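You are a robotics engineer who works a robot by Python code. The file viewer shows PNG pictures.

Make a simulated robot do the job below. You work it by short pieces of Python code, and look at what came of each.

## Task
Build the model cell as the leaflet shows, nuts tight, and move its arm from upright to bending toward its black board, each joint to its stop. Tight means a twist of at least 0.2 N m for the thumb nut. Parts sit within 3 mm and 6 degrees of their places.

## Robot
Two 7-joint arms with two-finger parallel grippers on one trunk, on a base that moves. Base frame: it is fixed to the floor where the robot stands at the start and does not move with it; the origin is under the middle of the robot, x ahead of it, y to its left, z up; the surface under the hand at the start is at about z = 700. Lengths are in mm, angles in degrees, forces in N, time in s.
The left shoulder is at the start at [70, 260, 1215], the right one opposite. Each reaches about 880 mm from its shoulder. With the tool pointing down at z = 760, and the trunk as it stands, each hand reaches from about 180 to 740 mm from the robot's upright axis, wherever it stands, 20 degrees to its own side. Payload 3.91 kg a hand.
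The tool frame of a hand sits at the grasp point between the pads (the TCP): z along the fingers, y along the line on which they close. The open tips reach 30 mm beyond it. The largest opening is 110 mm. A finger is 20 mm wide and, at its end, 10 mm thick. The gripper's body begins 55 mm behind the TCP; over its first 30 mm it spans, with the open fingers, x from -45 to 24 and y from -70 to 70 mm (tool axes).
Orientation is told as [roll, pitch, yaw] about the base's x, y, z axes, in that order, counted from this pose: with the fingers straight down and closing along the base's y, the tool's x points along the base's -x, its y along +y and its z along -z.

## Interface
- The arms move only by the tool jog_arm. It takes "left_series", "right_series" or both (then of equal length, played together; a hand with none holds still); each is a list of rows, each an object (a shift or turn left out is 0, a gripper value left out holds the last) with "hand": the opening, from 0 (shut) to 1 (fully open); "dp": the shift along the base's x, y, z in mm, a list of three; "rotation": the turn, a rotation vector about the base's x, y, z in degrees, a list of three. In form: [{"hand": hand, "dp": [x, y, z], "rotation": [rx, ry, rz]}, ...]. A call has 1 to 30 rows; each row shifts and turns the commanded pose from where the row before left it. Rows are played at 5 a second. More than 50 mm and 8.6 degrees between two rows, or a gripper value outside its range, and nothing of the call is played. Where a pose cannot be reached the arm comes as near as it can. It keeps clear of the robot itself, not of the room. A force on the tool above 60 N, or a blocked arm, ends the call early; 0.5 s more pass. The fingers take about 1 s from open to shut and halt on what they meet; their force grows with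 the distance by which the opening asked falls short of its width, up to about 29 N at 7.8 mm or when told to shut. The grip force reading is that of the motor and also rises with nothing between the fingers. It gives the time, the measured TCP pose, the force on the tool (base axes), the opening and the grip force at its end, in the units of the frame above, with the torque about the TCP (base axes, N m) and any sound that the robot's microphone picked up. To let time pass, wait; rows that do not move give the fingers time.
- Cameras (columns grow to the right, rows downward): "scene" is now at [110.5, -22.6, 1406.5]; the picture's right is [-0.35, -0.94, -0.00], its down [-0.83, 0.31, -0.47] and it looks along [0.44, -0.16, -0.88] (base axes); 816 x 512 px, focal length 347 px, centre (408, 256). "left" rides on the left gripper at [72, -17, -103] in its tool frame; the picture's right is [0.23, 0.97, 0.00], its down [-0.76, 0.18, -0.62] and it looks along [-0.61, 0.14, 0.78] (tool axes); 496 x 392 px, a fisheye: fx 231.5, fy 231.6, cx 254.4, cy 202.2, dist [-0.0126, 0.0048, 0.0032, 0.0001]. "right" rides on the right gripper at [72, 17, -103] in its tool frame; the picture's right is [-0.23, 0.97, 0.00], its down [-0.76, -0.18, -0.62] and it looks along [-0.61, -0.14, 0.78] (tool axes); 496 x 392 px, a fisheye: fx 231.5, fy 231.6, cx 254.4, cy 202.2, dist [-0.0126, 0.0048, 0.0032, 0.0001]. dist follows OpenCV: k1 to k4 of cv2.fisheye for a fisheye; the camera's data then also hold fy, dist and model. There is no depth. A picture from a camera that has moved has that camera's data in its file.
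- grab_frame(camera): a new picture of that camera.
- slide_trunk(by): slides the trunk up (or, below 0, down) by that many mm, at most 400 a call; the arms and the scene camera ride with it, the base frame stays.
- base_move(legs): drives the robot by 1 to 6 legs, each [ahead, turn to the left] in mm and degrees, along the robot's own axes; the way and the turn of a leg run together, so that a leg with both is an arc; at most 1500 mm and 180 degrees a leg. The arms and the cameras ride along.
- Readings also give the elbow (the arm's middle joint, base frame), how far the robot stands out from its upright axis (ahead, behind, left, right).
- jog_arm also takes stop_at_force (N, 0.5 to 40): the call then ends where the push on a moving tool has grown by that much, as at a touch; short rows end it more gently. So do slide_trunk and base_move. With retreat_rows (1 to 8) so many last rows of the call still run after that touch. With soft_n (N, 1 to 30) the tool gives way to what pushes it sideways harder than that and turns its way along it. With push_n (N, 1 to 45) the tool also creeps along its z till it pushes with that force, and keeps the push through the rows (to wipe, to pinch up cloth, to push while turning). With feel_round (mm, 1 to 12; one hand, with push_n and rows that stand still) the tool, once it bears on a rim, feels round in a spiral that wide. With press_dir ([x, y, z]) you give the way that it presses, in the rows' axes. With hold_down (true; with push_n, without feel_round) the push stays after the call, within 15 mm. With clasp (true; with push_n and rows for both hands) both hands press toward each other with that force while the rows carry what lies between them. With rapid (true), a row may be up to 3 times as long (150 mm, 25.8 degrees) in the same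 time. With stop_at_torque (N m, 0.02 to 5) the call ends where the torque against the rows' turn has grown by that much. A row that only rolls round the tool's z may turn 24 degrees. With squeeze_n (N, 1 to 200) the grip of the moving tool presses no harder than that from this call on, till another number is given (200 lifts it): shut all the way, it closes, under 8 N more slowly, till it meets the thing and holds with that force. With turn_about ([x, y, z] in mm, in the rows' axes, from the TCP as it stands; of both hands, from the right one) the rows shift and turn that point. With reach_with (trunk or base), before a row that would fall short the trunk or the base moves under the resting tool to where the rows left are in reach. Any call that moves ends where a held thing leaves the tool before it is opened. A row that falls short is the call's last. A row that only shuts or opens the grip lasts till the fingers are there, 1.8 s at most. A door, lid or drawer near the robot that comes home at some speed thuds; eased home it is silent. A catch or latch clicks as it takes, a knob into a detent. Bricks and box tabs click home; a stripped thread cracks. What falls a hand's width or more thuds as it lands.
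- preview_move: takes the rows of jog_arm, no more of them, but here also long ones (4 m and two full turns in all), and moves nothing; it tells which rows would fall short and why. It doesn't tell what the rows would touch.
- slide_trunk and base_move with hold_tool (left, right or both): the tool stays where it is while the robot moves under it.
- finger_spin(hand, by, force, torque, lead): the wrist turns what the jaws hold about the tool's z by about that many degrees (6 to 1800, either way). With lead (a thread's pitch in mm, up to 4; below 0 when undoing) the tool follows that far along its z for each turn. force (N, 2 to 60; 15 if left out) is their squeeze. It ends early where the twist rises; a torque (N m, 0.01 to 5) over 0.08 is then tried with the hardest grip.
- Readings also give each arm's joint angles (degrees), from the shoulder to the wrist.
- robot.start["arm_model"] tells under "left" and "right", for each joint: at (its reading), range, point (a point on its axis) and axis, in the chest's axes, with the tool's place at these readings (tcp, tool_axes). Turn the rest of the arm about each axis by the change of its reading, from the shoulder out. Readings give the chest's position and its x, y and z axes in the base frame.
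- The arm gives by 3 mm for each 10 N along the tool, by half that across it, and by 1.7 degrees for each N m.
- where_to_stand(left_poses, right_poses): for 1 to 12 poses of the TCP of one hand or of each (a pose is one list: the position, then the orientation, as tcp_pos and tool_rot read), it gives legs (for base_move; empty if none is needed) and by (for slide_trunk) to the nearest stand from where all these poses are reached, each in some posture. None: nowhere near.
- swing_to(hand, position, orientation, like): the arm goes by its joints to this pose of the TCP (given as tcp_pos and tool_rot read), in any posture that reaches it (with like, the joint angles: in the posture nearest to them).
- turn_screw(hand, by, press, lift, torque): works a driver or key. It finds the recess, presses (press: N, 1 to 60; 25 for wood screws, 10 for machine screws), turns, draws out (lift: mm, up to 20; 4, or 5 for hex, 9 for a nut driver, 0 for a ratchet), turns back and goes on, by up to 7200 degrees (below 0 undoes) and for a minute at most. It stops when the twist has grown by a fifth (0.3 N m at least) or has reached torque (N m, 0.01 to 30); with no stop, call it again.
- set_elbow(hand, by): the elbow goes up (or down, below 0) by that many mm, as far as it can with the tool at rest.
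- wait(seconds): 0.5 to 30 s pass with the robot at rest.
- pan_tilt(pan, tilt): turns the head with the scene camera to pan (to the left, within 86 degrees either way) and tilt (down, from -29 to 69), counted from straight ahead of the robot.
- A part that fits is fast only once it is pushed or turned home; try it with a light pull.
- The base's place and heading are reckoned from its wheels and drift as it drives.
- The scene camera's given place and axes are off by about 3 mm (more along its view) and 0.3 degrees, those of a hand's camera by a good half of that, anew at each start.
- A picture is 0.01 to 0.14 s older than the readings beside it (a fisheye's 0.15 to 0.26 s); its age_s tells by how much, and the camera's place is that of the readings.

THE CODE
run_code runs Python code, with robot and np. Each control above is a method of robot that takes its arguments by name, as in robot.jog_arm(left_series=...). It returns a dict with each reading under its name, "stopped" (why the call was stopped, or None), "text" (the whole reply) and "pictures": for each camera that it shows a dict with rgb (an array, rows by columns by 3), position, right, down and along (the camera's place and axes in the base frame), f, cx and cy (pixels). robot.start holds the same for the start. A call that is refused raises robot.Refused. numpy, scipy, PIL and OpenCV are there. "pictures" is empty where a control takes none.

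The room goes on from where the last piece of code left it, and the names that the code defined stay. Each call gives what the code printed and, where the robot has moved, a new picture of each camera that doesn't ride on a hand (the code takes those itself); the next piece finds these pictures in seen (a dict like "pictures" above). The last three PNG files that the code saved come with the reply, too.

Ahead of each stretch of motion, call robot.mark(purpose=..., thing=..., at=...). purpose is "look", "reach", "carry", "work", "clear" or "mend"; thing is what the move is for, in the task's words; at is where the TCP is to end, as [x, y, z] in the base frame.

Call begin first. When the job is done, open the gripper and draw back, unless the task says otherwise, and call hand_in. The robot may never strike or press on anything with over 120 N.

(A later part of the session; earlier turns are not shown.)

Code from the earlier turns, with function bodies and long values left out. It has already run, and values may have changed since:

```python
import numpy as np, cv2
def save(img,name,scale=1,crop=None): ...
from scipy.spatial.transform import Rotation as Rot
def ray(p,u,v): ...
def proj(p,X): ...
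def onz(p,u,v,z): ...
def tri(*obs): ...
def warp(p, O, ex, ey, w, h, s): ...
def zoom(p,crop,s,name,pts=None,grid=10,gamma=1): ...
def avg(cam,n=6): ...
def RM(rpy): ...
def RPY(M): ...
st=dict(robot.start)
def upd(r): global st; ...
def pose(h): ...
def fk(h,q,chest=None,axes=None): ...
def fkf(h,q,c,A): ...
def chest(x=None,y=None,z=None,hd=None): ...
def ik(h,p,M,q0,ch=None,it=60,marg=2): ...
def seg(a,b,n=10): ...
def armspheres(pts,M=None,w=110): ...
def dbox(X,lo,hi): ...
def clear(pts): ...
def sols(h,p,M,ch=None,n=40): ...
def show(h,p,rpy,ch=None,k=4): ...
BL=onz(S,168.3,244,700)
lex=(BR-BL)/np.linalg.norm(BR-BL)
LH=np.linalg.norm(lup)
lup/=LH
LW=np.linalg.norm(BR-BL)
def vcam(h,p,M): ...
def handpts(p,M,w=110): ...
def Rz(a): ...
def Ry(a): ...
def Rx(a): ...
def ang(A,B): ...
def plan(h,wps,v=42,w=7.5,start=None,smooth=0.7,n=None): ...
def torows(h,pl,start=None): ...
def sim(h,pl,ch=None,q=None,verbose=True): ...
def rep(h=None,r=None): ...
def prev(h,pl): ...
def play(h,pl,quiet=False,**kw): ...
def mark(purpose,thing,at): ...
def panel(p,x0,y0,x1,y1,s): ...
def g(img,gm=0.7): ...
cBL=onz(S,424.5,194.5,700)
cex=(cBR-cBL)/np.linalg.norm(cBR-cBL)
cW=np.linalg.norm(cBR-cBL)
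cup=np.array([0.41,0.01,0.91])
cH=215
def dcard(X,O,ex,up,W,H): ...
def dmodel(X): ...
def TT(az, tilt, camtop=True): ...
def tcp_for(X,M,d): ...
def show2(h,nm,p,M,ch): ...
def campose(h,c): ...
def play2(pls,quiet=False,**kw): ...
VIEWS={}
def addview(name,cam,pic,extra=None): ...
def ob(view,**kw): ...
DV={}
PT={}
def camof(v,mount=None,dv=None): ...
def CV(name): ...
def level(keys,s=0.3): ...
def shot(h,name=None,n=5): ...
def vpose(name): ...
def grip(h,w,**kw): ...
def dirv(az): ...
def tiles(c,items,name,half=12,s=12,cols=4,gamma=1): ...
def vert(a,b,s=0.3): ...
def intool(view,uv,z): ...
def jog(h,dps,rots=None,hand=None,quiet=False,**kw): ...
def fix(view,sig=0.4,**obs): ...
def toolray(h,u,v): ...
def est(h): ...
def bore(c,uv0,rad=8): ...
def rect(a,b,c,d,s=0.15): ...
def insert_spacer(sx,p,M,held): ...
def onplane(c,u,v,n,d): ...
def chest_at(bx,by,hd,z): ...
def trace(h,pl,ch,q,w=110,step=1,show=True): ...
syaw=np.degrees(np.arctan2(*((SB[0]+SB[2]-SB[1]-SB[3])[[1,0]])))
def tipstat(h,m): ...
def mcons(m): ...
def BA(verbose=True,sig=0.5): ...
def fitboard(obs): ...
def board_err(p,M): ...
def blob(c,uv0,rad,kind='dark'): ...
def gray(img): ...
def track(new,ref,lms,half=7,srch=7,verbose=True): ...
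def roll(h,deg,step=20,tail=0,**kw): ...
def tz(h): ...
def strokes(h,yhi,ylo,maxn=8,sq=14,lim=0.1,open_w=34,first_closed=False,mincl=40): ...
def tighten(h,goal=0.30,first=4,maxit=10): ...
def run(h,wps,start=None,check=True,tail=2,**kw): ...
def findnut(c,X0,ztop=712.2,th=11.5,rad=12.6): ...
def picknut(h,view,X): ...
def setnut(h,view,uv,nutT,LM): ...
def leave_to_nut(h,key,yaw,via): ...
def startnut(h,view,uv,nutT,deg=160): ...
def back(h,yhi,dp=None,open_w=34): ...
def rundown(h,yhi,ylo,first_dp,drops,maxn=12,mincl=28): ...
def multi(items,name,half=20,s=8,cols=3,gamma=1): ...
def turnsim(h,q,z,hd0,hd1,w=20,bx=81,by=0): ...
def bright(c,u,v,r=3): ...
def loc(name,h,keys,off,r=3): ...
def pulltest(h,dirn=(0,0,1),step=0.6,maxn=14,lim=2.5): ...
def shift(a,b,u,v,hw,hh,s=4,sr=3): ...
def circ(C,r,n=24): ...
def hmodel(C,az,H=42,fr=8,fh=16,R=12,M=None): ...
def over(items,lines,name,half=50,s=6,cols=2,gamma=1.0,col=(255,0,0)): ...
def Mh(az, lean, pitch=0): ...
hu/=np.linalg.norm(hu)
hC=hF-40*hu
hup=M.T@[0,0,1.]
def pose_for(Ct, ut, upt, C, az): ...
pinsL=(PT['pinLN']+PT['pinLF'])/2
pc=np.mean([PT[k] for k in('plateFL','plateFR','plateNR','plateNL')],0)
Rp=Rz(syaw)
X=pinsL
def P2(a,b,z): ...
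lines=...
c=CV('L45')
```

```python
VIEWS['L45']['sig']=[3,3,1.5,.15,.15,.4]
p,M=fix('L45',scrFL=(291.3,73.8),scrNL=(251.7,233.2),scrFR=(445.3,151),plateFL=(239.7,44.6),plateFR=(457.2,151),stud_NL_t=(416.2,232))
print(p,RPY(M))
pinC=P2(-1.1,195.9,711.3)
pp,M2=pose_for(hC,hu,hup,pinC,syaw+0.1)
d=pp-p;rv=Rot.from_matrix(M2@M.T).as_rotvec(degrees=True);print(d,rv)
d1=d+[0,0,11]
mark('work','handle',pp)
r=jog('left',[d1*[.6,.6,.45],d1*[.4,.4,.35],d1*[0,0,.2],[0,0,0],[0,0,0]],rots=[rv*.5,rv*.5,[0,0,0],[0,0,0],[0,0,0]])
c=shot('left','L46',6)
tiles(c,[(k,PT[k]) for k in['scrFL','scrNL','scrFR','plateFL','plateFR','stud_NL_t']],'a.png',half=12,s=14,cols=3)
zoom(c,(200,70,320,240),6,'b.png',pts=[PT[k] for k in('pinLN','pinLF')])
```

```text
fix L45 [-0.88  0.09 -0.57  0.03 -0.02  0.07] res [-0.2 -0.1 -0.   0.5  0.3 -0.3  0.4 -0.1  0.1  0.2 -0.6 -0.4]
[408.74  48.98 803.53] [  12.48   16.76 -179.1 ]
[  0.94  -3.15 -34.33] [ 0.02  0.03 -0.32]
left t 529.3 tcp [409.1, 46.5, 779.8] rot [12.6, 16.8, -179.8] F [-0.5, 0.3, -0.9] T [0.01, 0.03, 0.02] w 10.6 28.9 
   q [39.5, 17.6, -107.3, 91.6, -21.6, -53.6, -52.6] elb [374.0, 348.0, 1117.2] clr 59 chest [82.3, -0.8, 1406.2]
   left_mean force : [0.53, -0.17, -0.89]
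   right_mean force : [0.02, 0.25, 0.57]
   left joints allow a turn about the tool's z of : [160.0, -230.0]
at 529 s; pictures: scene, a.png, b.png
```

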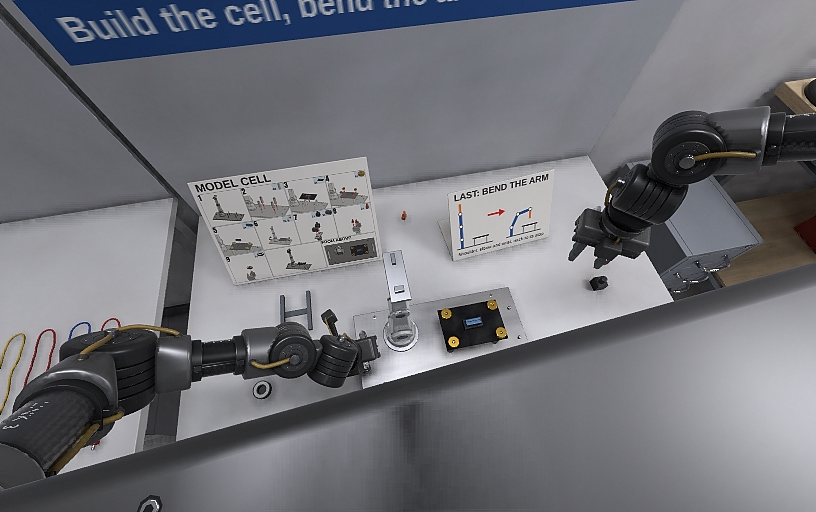

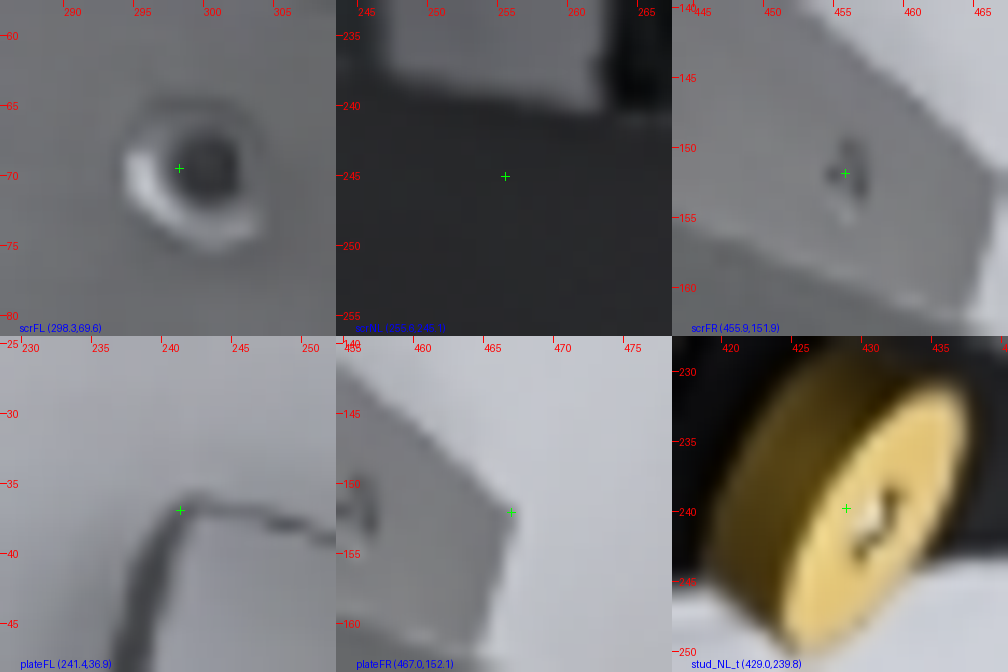

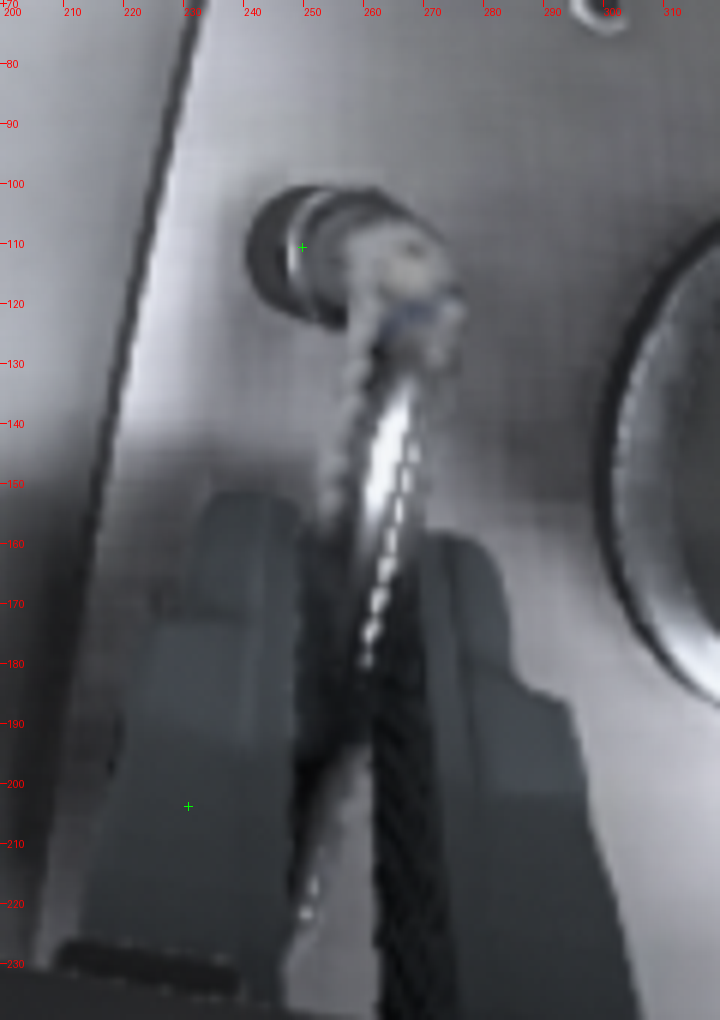

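```python
VIEWS['L46']['sig']=[3,3,1.5,.15,.15,.4]
p,M=fix('L46',scrFL=(299.8,69.6),scrFR=(456.2,152.2),plateFL=(242.2,36.6),plateFR=(467.4,152),stud_NL_t=(430.5,240.2))
d=pp-p;rv=Rot.from_matrix(M2@M.T).as_rotvec(degrees=True);print(p,d,rv)
r=jog('left',[[d[0],d[1],-1]]+[[0,0,-2]]*6,stop_at_force=4)
c=shot('left','L47',6)
tiles(c,[(k,PT[k]) for k in['scrFL','scrFR','plateFL','plateFR','stud_NL_t']],'a.png',half=12,s=14,cols=3)
zoom(c,(200,70,320,240),6,'b.png',pts=[PT[k] for k in('pinLN','pinLF')])
```

```text
fix L46 [-0.05  0.7  -1.52 -0.07 -0.07 -0.04] res [-0.2 -0.   0.3 -0.2  0.2  0.1  0.1  0.1 -0.4 -0. ]
[408.94  46.75 778.84] [ 0.75 -0.92 -9.64] [ 0.06 -0.02  0.33]
left t 531.1 tcp [411.0, 45.8, 769.6] rot [12.8, 16.7, -179.7] F [-0.7, 1.7, -3.2] T [-0.1, -0.01, 0.01] w 10.6 29.0 
   q [39.2, 17.0, -108.2, 89.4, -19.7, -52.1, -53.6] elb [373.5, 345.1, 1111.5] clr 59 chest [82.5, -0.5, 1406.1]
STOPPED stopped in row 7 (left hand): the force on the tool changed by as much as was asked; the commanded pose now lies on the row's line, as far along as the tool got
   left joints allow a turn about the tool's z of : [160.0, -230.0]
   heard : snap
   stopped in row 7 (left hand) : the force on the tool changed by as much as was asked; the commanded pose now lies on the row's line, as far along as the tool got
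at 531 s; pictures: scene, a.png, b.png
```

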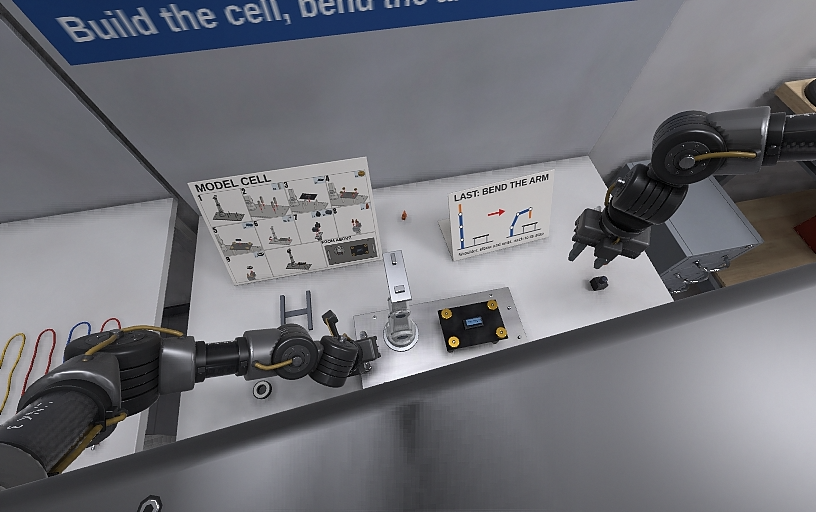

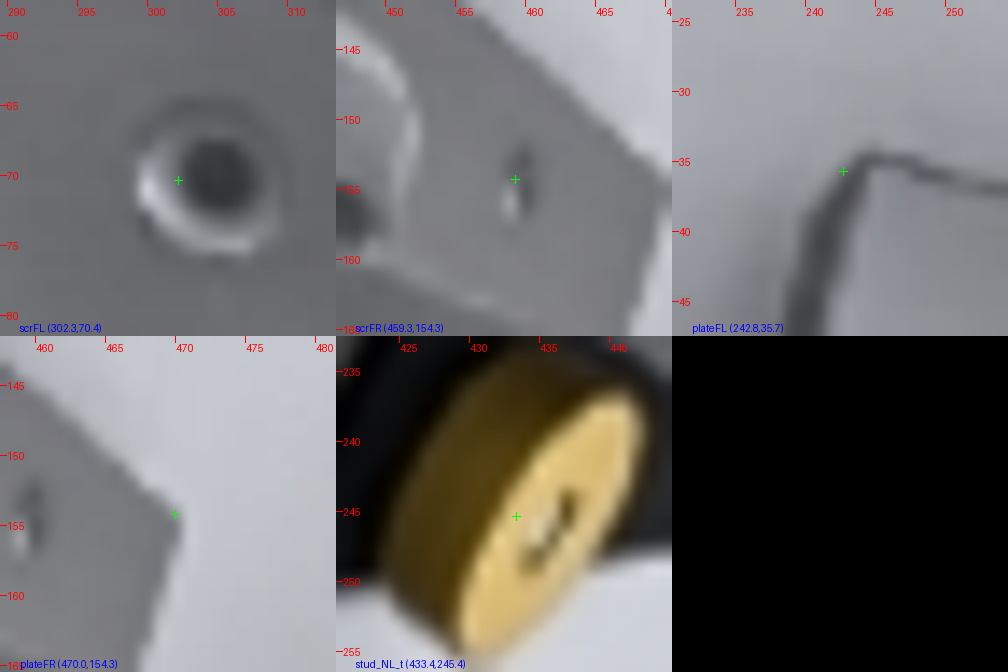

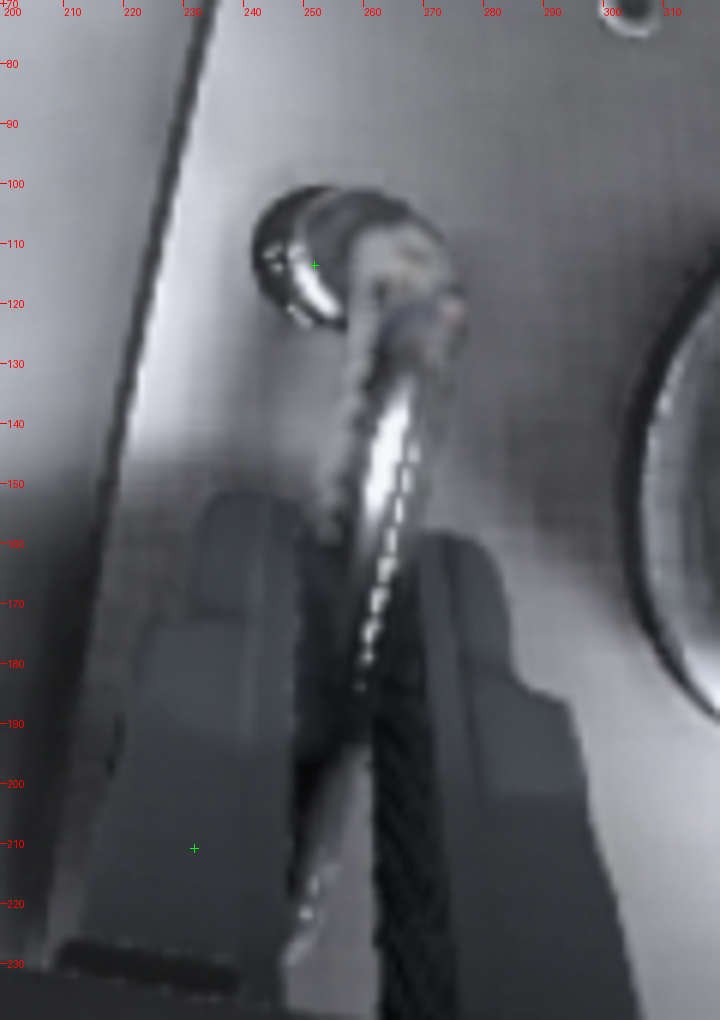

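```python
VIEWS['L47']['sig']=[3,3,1.5,.15,.15,.4]
p,M=fix('L47',scrFL=(304.9,70.2),scrFR=(459.7,154.7),plateFL=(244.6,35.3),plateFR=(470.5,154.3),stud_NL_t=(435.6,246.2));print(p,pp,p+M@hC,pinC)
r=jog('left',[[0,0,-2.2],[0,0,-2],[0,0,0],[0,0,0]]);
r=jog('left',[[0,0,2.2],[0,0,2.4],[0,0,0],[0,0,0],[0,0,0]])
```

```text
fix L47 [-0.17  1.24 -2.22 -0.12 -0.08 -0.02] res [-0.3  0.2  0.5 -0.1  0.2 -0.1  0.3  0.2 -0.5 -0.2]
[411.    46.78 768.3 ] [409.68  45.83 769.2 ] [416.13  43.19 710.42] [414.9   42.64 711.3 ]
left t 532.0 tcp [411.0, 45.8, 769.6] rot [12.7, 16.9, -179.7] F [1.3, 1.6, 6.9] T [-0.02, 0.06, 0.03] w 10.6 28.7 
   q [39.2, 17.0, -108.2, 89.3, -19.6, -52.1, -53.7] elb [374.4, 347.3, 1114.2] clr 59 chest [82.2, -0.6, 1406.3]
   left_mean force : [1.48, 1.84, 6.1]
   right_mean force : [0.12, 0.19, 0.67]
   left joints allow a turn about the tool's z of : [160.0, -230.0]
left t 533.1 tcp [411.0, 45.8, 769.6] rot [12.7, 16.7, -179.7] F [1.3, -0.2, -5.5] T [-0.07, -0.02, 0.03] w 10.6 28.8 
   q [39.2, 17.1, -108.2, 89.5, -19.6, -52.2, -53.7] elb [375.2, 348.3, 1111.3] clr 60 chest [84.3, 0.5, 1405.8]
   left_mean force : [1.73, -0.13, -5.88]
   right_mean force : [0.34, 0.09, 0.24]
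   left joints allow a turn about the tool's z of : [160.0, -230.0]
at 533 s; pictures: scene
```

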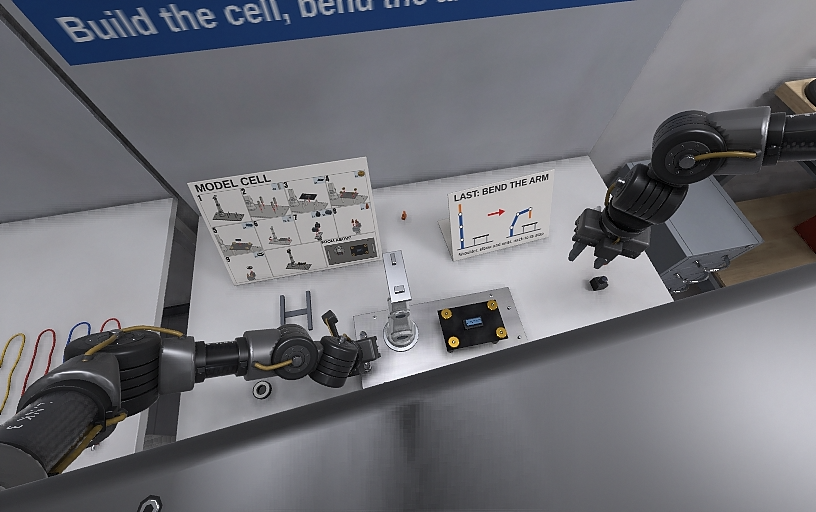

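```python
X=np.array([640,-690,720.])
vs=[]
for v in VIEWS:
    c=CV(v);u=proj(c,X);H,W=c['rgb'].shape[:2];d=X-c['position']
    if 15<u[0]<W-15 and 15<u[1]<H-15 and d@c['along']>0 and (np.linalg.norm(d)<480 or v[0]=='S'):
        print(v,u.round(),np.linalg.norm(d).round(),c['position'].round(),v in DV);vs.append(v)
multi([(v,X) for v in ['R','R1','R2','R25','R30','S40']],'a.png',half=54,s=4)
```

```text
S [571. 137.] 1092.0 [ 114.  -23. 1406.] True
S6 [570. 138.] 1093.0 [ 114.  -23. 1407.] False
S17 [571. 184.] 1125.0 [ 195.  -23. 1510.] False
S18 [571. 184.] 1125.0 [ 195.  -23. 1509.] False
S20 [522. 173.] 1153.0 [ 170.  -69. 1570.] False
S25 [522. 173.] 1155.0 [ 169.  -69. 1572.] False
R25 [445.  17.] 217.0 [ 616. -541.  876.] False
S40 [516. 163.] 1170.0 [ 166.  -70. 1591.] False
at 533 s; pictures: a.png
```

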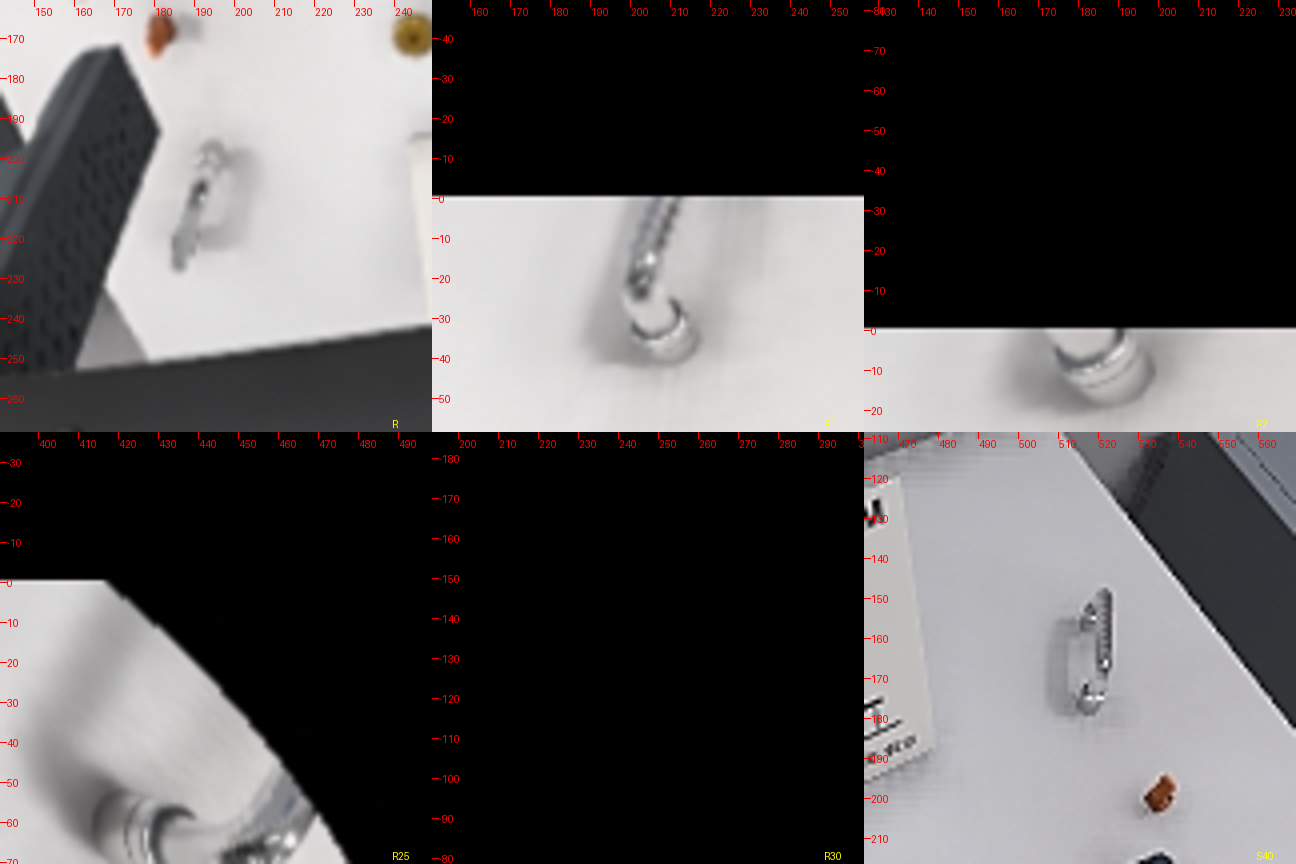

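```python
A=onz(CV('R1'),207,33.5,700);print(A,onz(CV('R2'),187.5,9,700),onz(CV('R'),194.5,199.5,700),onz(CV('R25'),422,59,700), onz(CV('R'),188.5,221,700))
print(onz(CV('S40'),517.5,176,700),onz(CV('S40'),517,155,700))
h2az=-21.5;h2=np.array([A[0],A[1],700])+40*np.r_[dirv(h2az)[:2],0];print(h2)
over([(v,h2+[0,0,20]) for v in ['R','R1','S','S40']],hmodel(h2,h2az,H=42.5),'a.png',half=50,s=5,cols=2)
```

```text
[ 607.43 -675.85  700.  ] [ 606.13 -679.03  700.  ] [ 603.59 -682.51  700.  ] [ 601.66 -680.6   700.  ] [ 673.04 -731.39  700.  ]
[ 605.4  -680.36  700.  ] [ 674.74 -726.14  700.  ]
[ 644.65 -690.51  700.  ]
at 533 s; pictures: a.png
```

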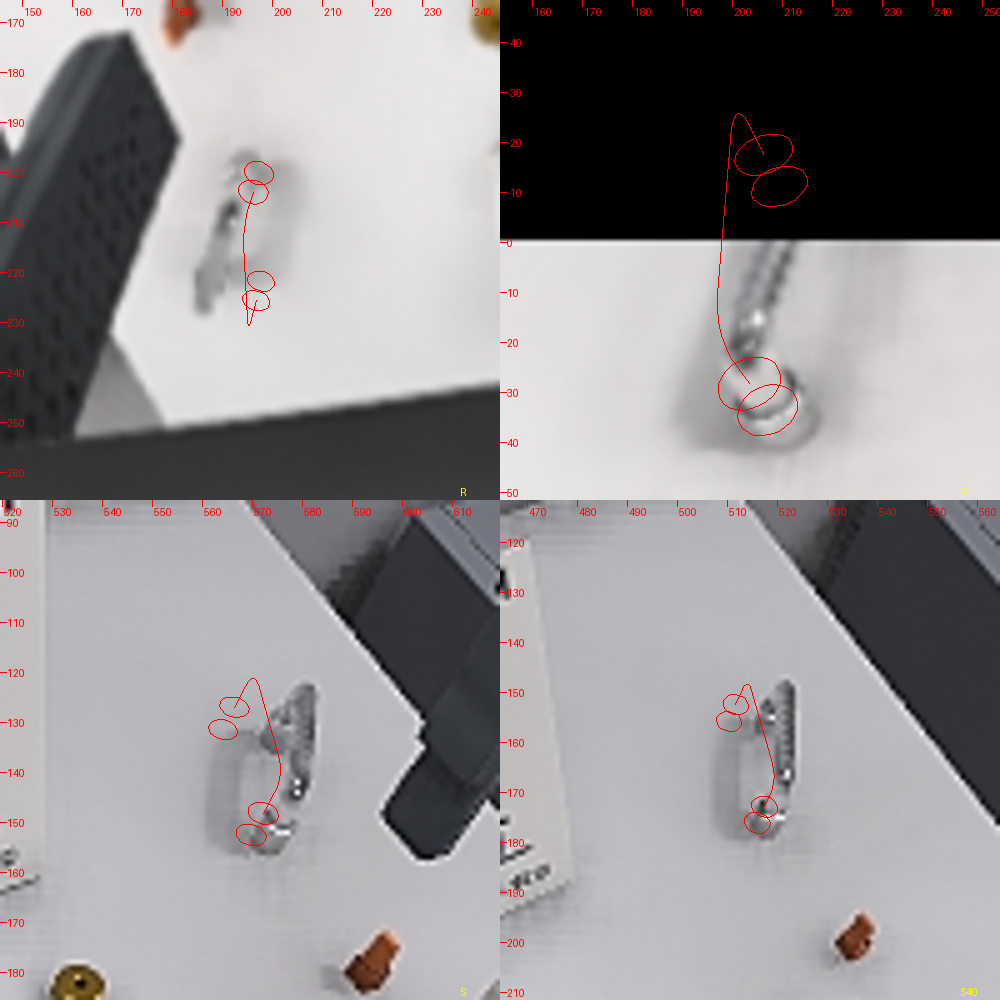

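```python
qr=np.array(st['right_joint angles']);sr=est('right');print(sr[0],RPY(sr[1]),qr)
print(BL,lex,lup,LW,LH,cBL,cex,cup,cW,cH)
def handpts2(p,M,w=30,h='right'):
    sy=1 if h=='right' else -1
    P=[[sx*10,s*(w/2+t),z] for sx in(-1,1) for s in(-1,1) for z,t in((30,10),(0,14),(-30,20),(-54,22))]+[[x,y,z] for x in(-45,-10,24) for y in(-60,-30,0,30,60) for z in(-55,-85,-110)]+[[x,y+sy*17,z] for x in (55,98) for y in(-22,22) for z in(-88,-130)]
    return np.array(p)+np.array(P,float)@M.T
def tryp(h,s,q,wps,ch,w=30,lab=''):
    pl=plan(h,wps,start=(s[0],s[1],w));o=trace(h,pl,ch,q,w,show=False)
    hc=min(dmodel(handpts2(p_,M_,w,h)).min() for p_,M_,_ in pl)
    print(lab,'clr',round(min(x[3] for x in o)),round(hc),'err',round(max(x[2] for x in o),1),'q',o[-1][1].round(),'elb',o[-1][5].round())
    return (pl[-1][0],pl[-1][1]),o[-1][1]
bar2=np.array([637,-703,742.5]);barR=P2(0,-195.3,711.3+42.5)
for ztr in (1290,1240):
    ch=chest_at(82.3,-.8,0.8,ztr);s=(sr[0]+[0,0,ztr-1406],sr[1]);print('--',ztr)
    Mg=Mh(-35,0,22);s1,q1=tryp('right',s,qr,[(tcp_for(bar2,Mg,70),Mg),(tcp_for(bar2,Mg,17),Mg)],ch,lab='h2 pick')
    Mq=Mh(-3.1,0,22);s1,q1=tryp('right',s1,q1,[(s1[0]+[0,0,70],None),(tcp_for(barR,Mq,17)+[0,0,60],Mq),(tcp_for(barR,Mq,17),Mq)],ch,lab='h2 place')
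    f2=np.array([792,-150.5,715])
    for az,lean,pit in ((-32,0,15),(-32,0,25),(-32,0,10),(0,0,30),(10,0,38),(58,0,10),(-15,0,25)):
        Mf=Mh(az,lean,pit);s2=(np.array([430,-200,1000.]),Mh(0,0,20));q2,e,_=ik('right',*s2,q1,ch)
        tryp('right',s2,q2,[([640,-160,900],Mf),(tcp_for(f2,Mf,80),Mf),(tcp_for(f2,Mf,22),Mf)],ch,lab='f2 %d %d'%(az,pit))
```

```text
[ 427.39 -444.37  989.08] [  0.17   0.   145.04] [  85.4   70.8 -121.3  119.5  -58.8  -18.2  -10.1]
[686.66 364.26 700.  ] [-0.04 -1.    0.  ] [ 0.41 -0.02  0.91] 418.8020080640771 304.40936393611645 [ 612.64 -253.15  700.  ] [ 0.02 -1.    0.  ] [0.41 0.01 0.91] 300.94651623591994 215
-- 1290
h2 pick clr 106 74 err 0.0 q [  60.   46. -122.   28.  -21.   16.  -44.] elb [ 393. -512. 1136.]
h2 place clr 109 77 err 0.1 q [  55.   60. -129.  123.    2.  -58.  -70.] elb [ 319. -574. 1155.]
f2 -32 15 clr 29 3 err 39.9 q [  63.  -12. -145.    9.  -42.   23.   -4.] elb [ 492. -185. 1131.]
f2 -32 25 clr 15 2 err 32.2 q [  60.  -15. -145.    4.  -43.   12.   -6.] elb [ 477. -165. 1112.]
f2 -32 10 clr 36 9 err 46.5 q [  70.   -6. -145.   27.  -37.   22.    4.] elb [ 479. -171. 1112.]
f2 0 30 clr 46 33 err 34.3 q [  69.   -2. -145.   37.  -23.   -4.  -26.] elb [ 498. -226. 1129.]
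f2 10 38 clr 35 19 err 35.4 q [  69.    4. -145.   46.  -10.  -14.  -37.] elb [ 500. -263. 1130.]
f2 58 10 clr 38 25 err 44.0 q [  63.   -6. -145.    7.  -28.   43.  -90.] elb [ 498. -223. 1130.]
f2 -15 25 clr 33 13 err 33.5 q [  60.  -12. -145.    6.  -35.   13.  -21.] elb [ 476. -177. 1103.]
-- 1240
h2 pick clr 106 74 err 0.1 q [  70.   55. -121.   45.  -28.    8.  -47.] elb [ 379. -550. 1142.]
h2 place clr 109 77 err 0.0 q [  60.   65. -124.  131.  -14.  -62.  -61.] elb [ 309. -590. 1133.]
f2 -32 15 clr 25 3 err 45.5 q [  66.  -14. -145.    5.  -48.   27.   -9.] elb [ 497. -173. 1098.]
f2 -32 25 clr 11 2 err 46.8 q [  67.  -14. -145.   13.  -47.   12.   -4.] elb [ 479. -148. 1074.]
f2 -32 10 clr 20 9 err 47.0 q [  73.   -8. -145.   22.  -43.   27.   -0.] elb [ 483. -158. 1077.]
f2 0 30 clr 46 33 err 49.0 q [  78.    1. -145.   52.  -25.   -9.  -21.] elb [ 521. -247. 1137.]
f2 10 38 clr 35 19 err 50.2 q [  78.    7. -145.   60.  -13.  -19.  -34.] elb [ 520. -282. 1134.]
f2 58 10 clr 44 25 err 50.2 q [  74.   -1. -145.   27.  -28.   35.  -85.] elb [ 497. -201. 1083.]
f2 -15 25 clr 33 13 err 48.0 q [  76.   -4. -145.   40.  -35.    2.   -9.] elb [ 513. -207. 1123.]
at 533 s; pictures: none, as the robot has not moved
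```

```python
mark('clear','handle',[400,290,960])
r=jog('left',[[0,0,-1.8],[0,0,0],[0,0,0]],hand=[None,20,30],quiet=True)
p,M=est('left')
r=run('left',[(p-M[:,2]*50,None,34,25),([400,170,900],Mh(-15,6,10),44),([392,290,960],Mh(-25,0,0),54)],v=42,tail=0)
mark('reach','handle',tcp_for(bar2,Mh(-35,0,22),17))
r=upd(robot.slide_trunk(by=-115))
Mg=Mh(-35,0,22)
r=run('right',[(tcp_for(bar2,Mg,110)+[-15,15,10],Mg,36),(tcp_for(bar2,Mg,62),Mg,36,20)],v=42)
c=shot('right','R31',6)
over([('R31',bar2)],hmodel(bar2-[0,0,42.5],-35,H=42.5),'a.png',half=90,s=6,cols=1)
save(c['rgb'],'b.png',2)
```

```text
sim 11 rows; arm clr 60 hand clr 19 err 0.1 [ 61.  47. -97. 129. -80. -33. -36.] [ 387.  522. 1267.]
left t 536.9 tcp [395.2, 290.8, 959.3] rot [-0.2, 0.0, 155.2] F [-0.2, -0.4, -0.8] T [0.01, -0.01, 0.0] w 53.7 0.0 
   q [68.4, 46.3, -108.4, 128.4, -71.4, -32.6, -36.5] elb [403.2, 519.3, 1294.7] clr 276 chest [82.7, -0.7, 1406.9]
   left joints allow a turn about the tool's z of : [130.0, -210.0]
sim 12 rows; arm clr 118 hand clr 79 err 0.0 [  69.   57. -121.   49.  -27.    4.  -46.] [ 369. -557. 1196.]
right t 542.2 tcp [618.8, -688.4, 799.7] rot [0.1, 22.2, 145.1] F [0.7, 0.0, 0.2] T [0.03, 0.03, -0.03] w 36.8 0.0 
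   q [68.6, 57.2, -119.0, 50.2, -27.4, 3.2, -47.3] elb [366.6, -559.7, 1195.8] clr 116 chest [82.0, -0.1, 1292.5]
   left_mean force : [-0.23, -0.24, -0.25]
   right_mean force : [0.13, 0.21, -0.12]
   right joints allow a turn about the tool's z of : [360.0, -140.0]
at 542 s; pictures: scene, a.png, b.png
```

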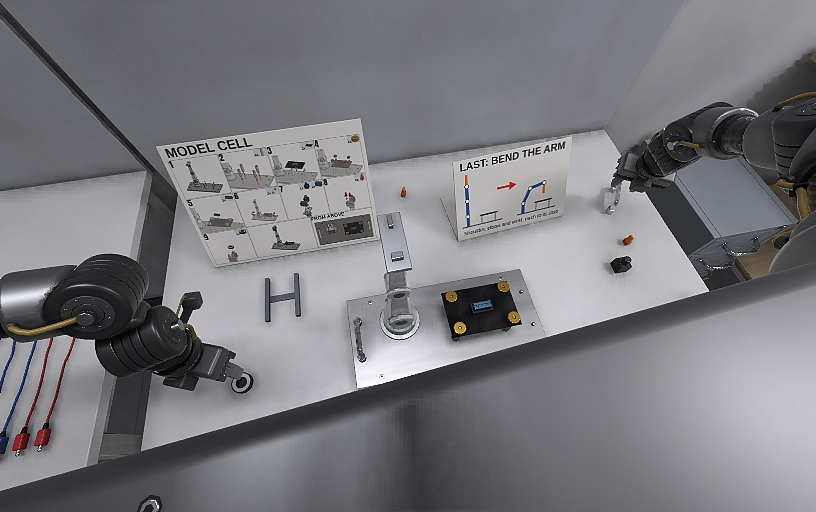

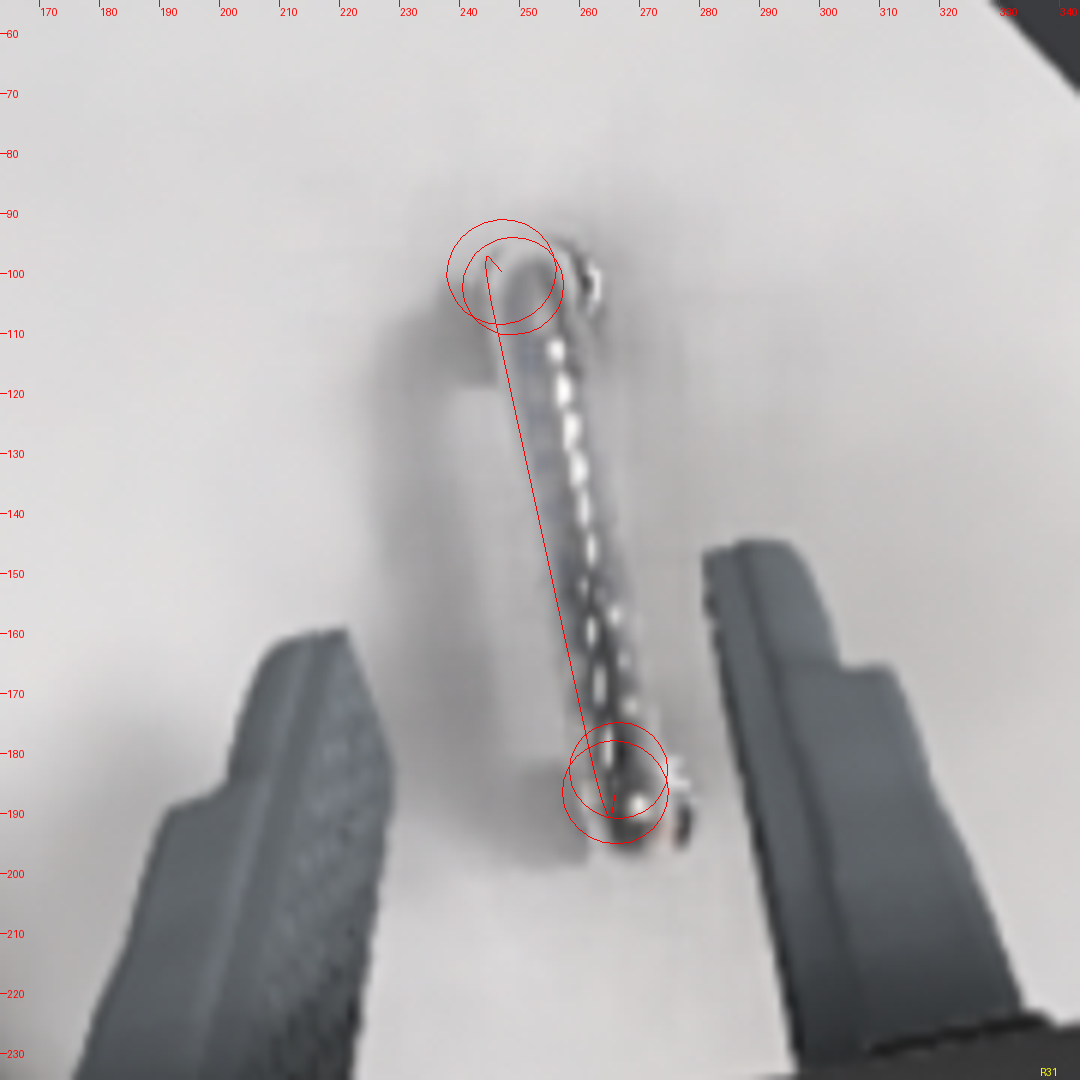

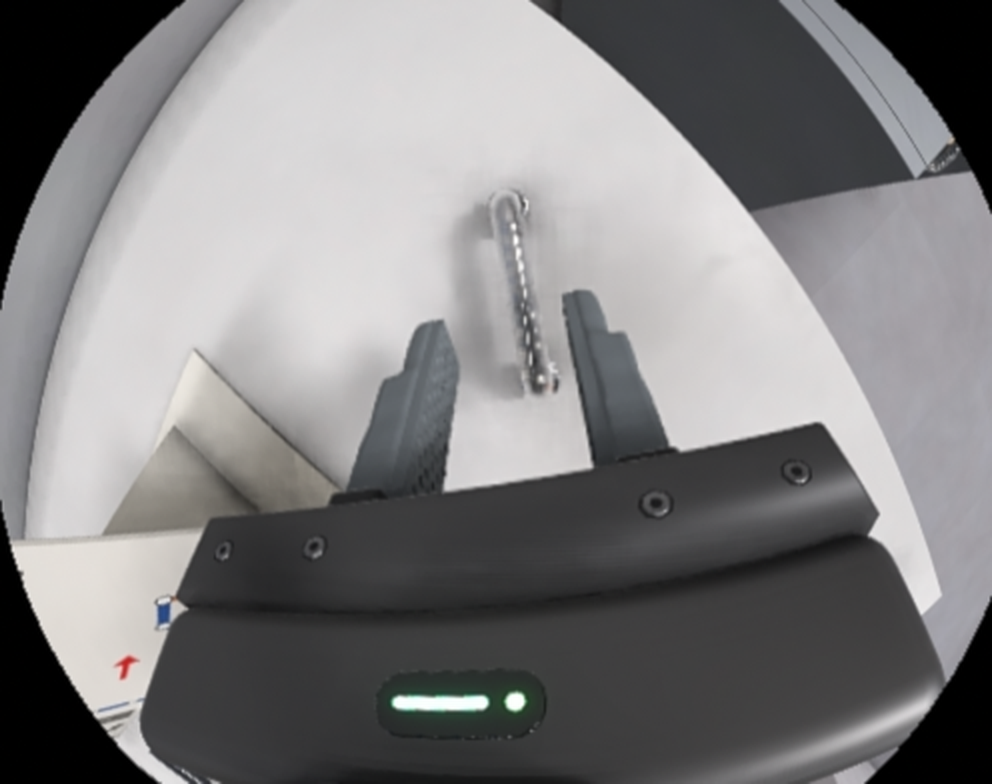

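```python
c=CV('R31')
A=onz(c,269.7,189,716);B=onz(c,254.3,102,716);print(A,B,np.linalg.norm(A-B));h2=(A+B)/2*[1,1,0]+[0,0,700];h2az=np.degrees(np.arctan2(*(B-A)[1::-1]));print(h2,h2az)
def stretch(c,lo=100,hi=240):
    d=dict(c);d['rgb']=np.clip((c['rgb'].astype(float)-lo)*255/(hi-lo),0,255).astype(np.uint8);return d
def hedges(C,az,H=42.5,r=5):
    u=np.r_[dirv(az)[:2],0];n=np.cross([0,0,1],u);return [np.array([C+s*r*n+t*u+[0,0,H] for t in np.linspace(-28,28,8)]) for s in(-1,1)]
a=over([(stretch(c),h2+[0,0,30])],hmodel(h2,h2az,H=42.5)[:4]+hedges(h2,h2az),'a.png',half=60,s=9,cols=1)
zoom(stretch(c),(200,85,320,205),9,'b.png')
```

```text
[ 600.33 -680.77  716.  ] [ 663.63 -728.67  716.  ] 79.37934496047914
[ 631.98 -704.72  700.  ] -37.117639749433415
at 542 s; pictures: a.png, b.png
```

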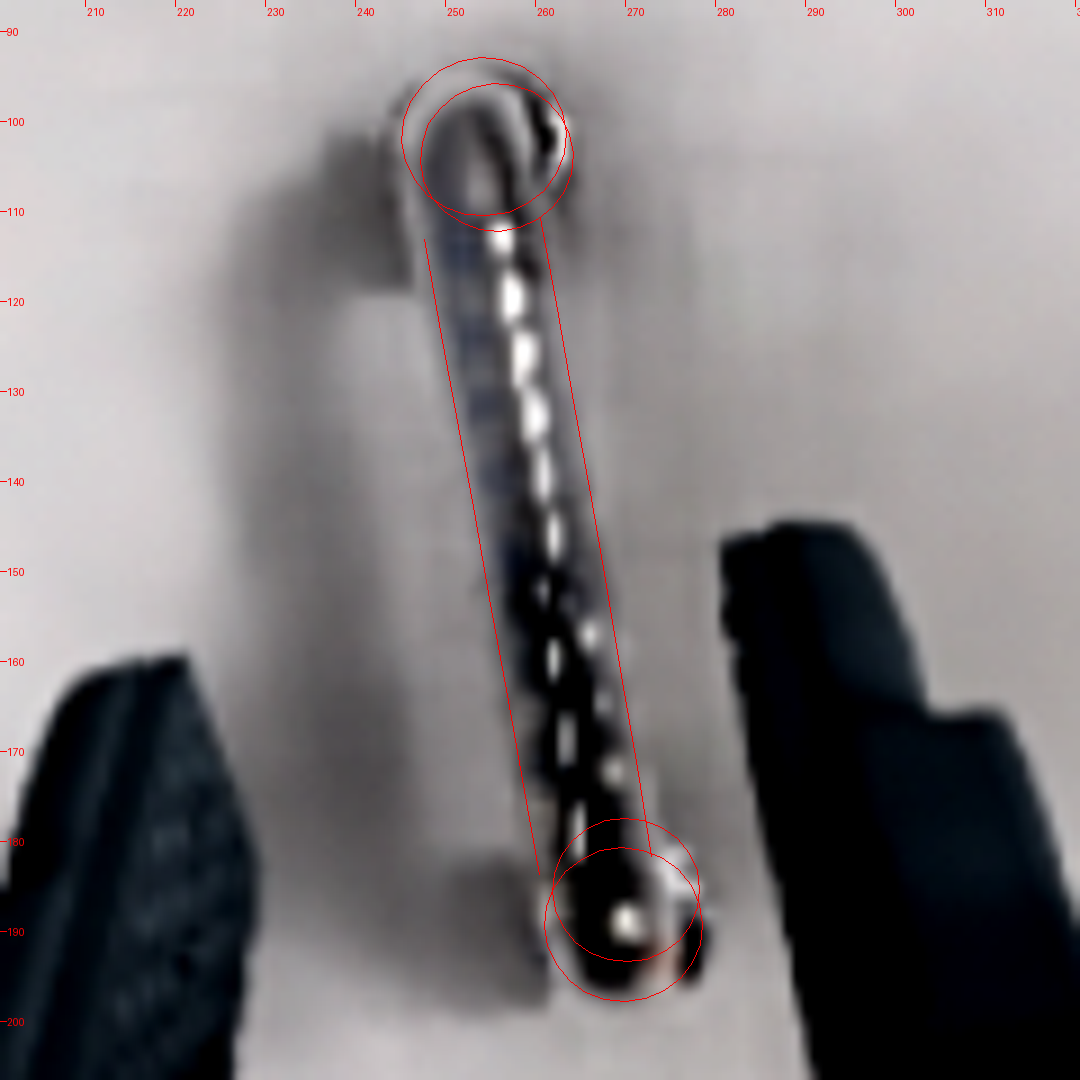

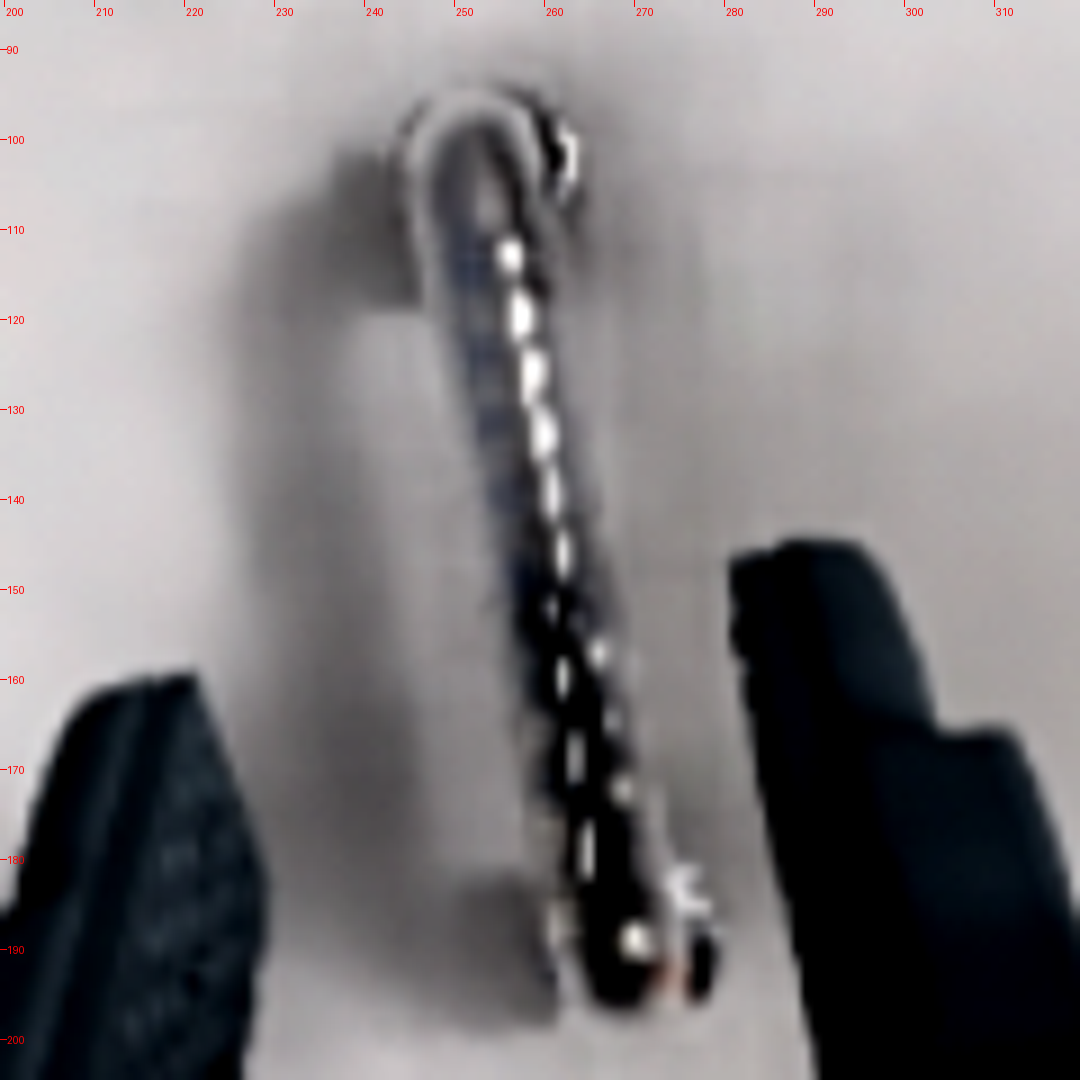

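```python
h2=h2-0.8*np.r_[dirv(h2az)[:2],0];bar2=h2+[0,0,42.5]
p,M=vpose('R31');Mg=Mh(h2az,0,22);pg=tcp_for(bar2,Mg,17)
d=pg-p;rv=Rot.from_matrix(Mg@M.T).as_rotvec(degrees=True);print(d,rv)
ax=Mg[:,2]*(d@Mg[:,2]);lat=d-ax
r=jog('right',[ax*.3+lat*.6,ax*.35+lat*.4,ax*.25,ax*.1,[0,0,0],[0,0,0]],rots=[rv*.6,rv*.4]+[[0,0,0]]*4,hand=[34,30,26,22,22,22])
c=shot('right','R32',6)
over([(stretch(c,60),h2+[0,0,30])],hmodel(h2,h2az,H=42.5)[:4]+hedges(h2,h2az),'a.png',half=75,s=7,cols=1)
zoom(stretch(c,60),(190,90,330,240),7,'b.png')
```

```text
[  8.19 -11.32 -41.17] [ 0.1   0.07 -2.27]
right t 543.4 tcp [626.3, -701.6, 758.8] rot [-0.1, 21.9, 142.5] F [-0.5, -0.6, 0.3] T [-0.01, 0.01, 0.01] w 22.5 0.1 
   q [59.2, 47.2, -118.3, 28.7, -23.8, 14.0, -44.8] elb [390.7, -513.6, 1137.9] clr 108 chest [81.8, -0.4, 1292.5]
   left_mean force : [0.02, -0.34, -0.09]
   right_mean force : [0.13, -0.09, -0.51]
   right joints allow a turn about the tool's z of : [250.0, -150.0]
at 543 s; pictures: scene, a.png, b.png
```

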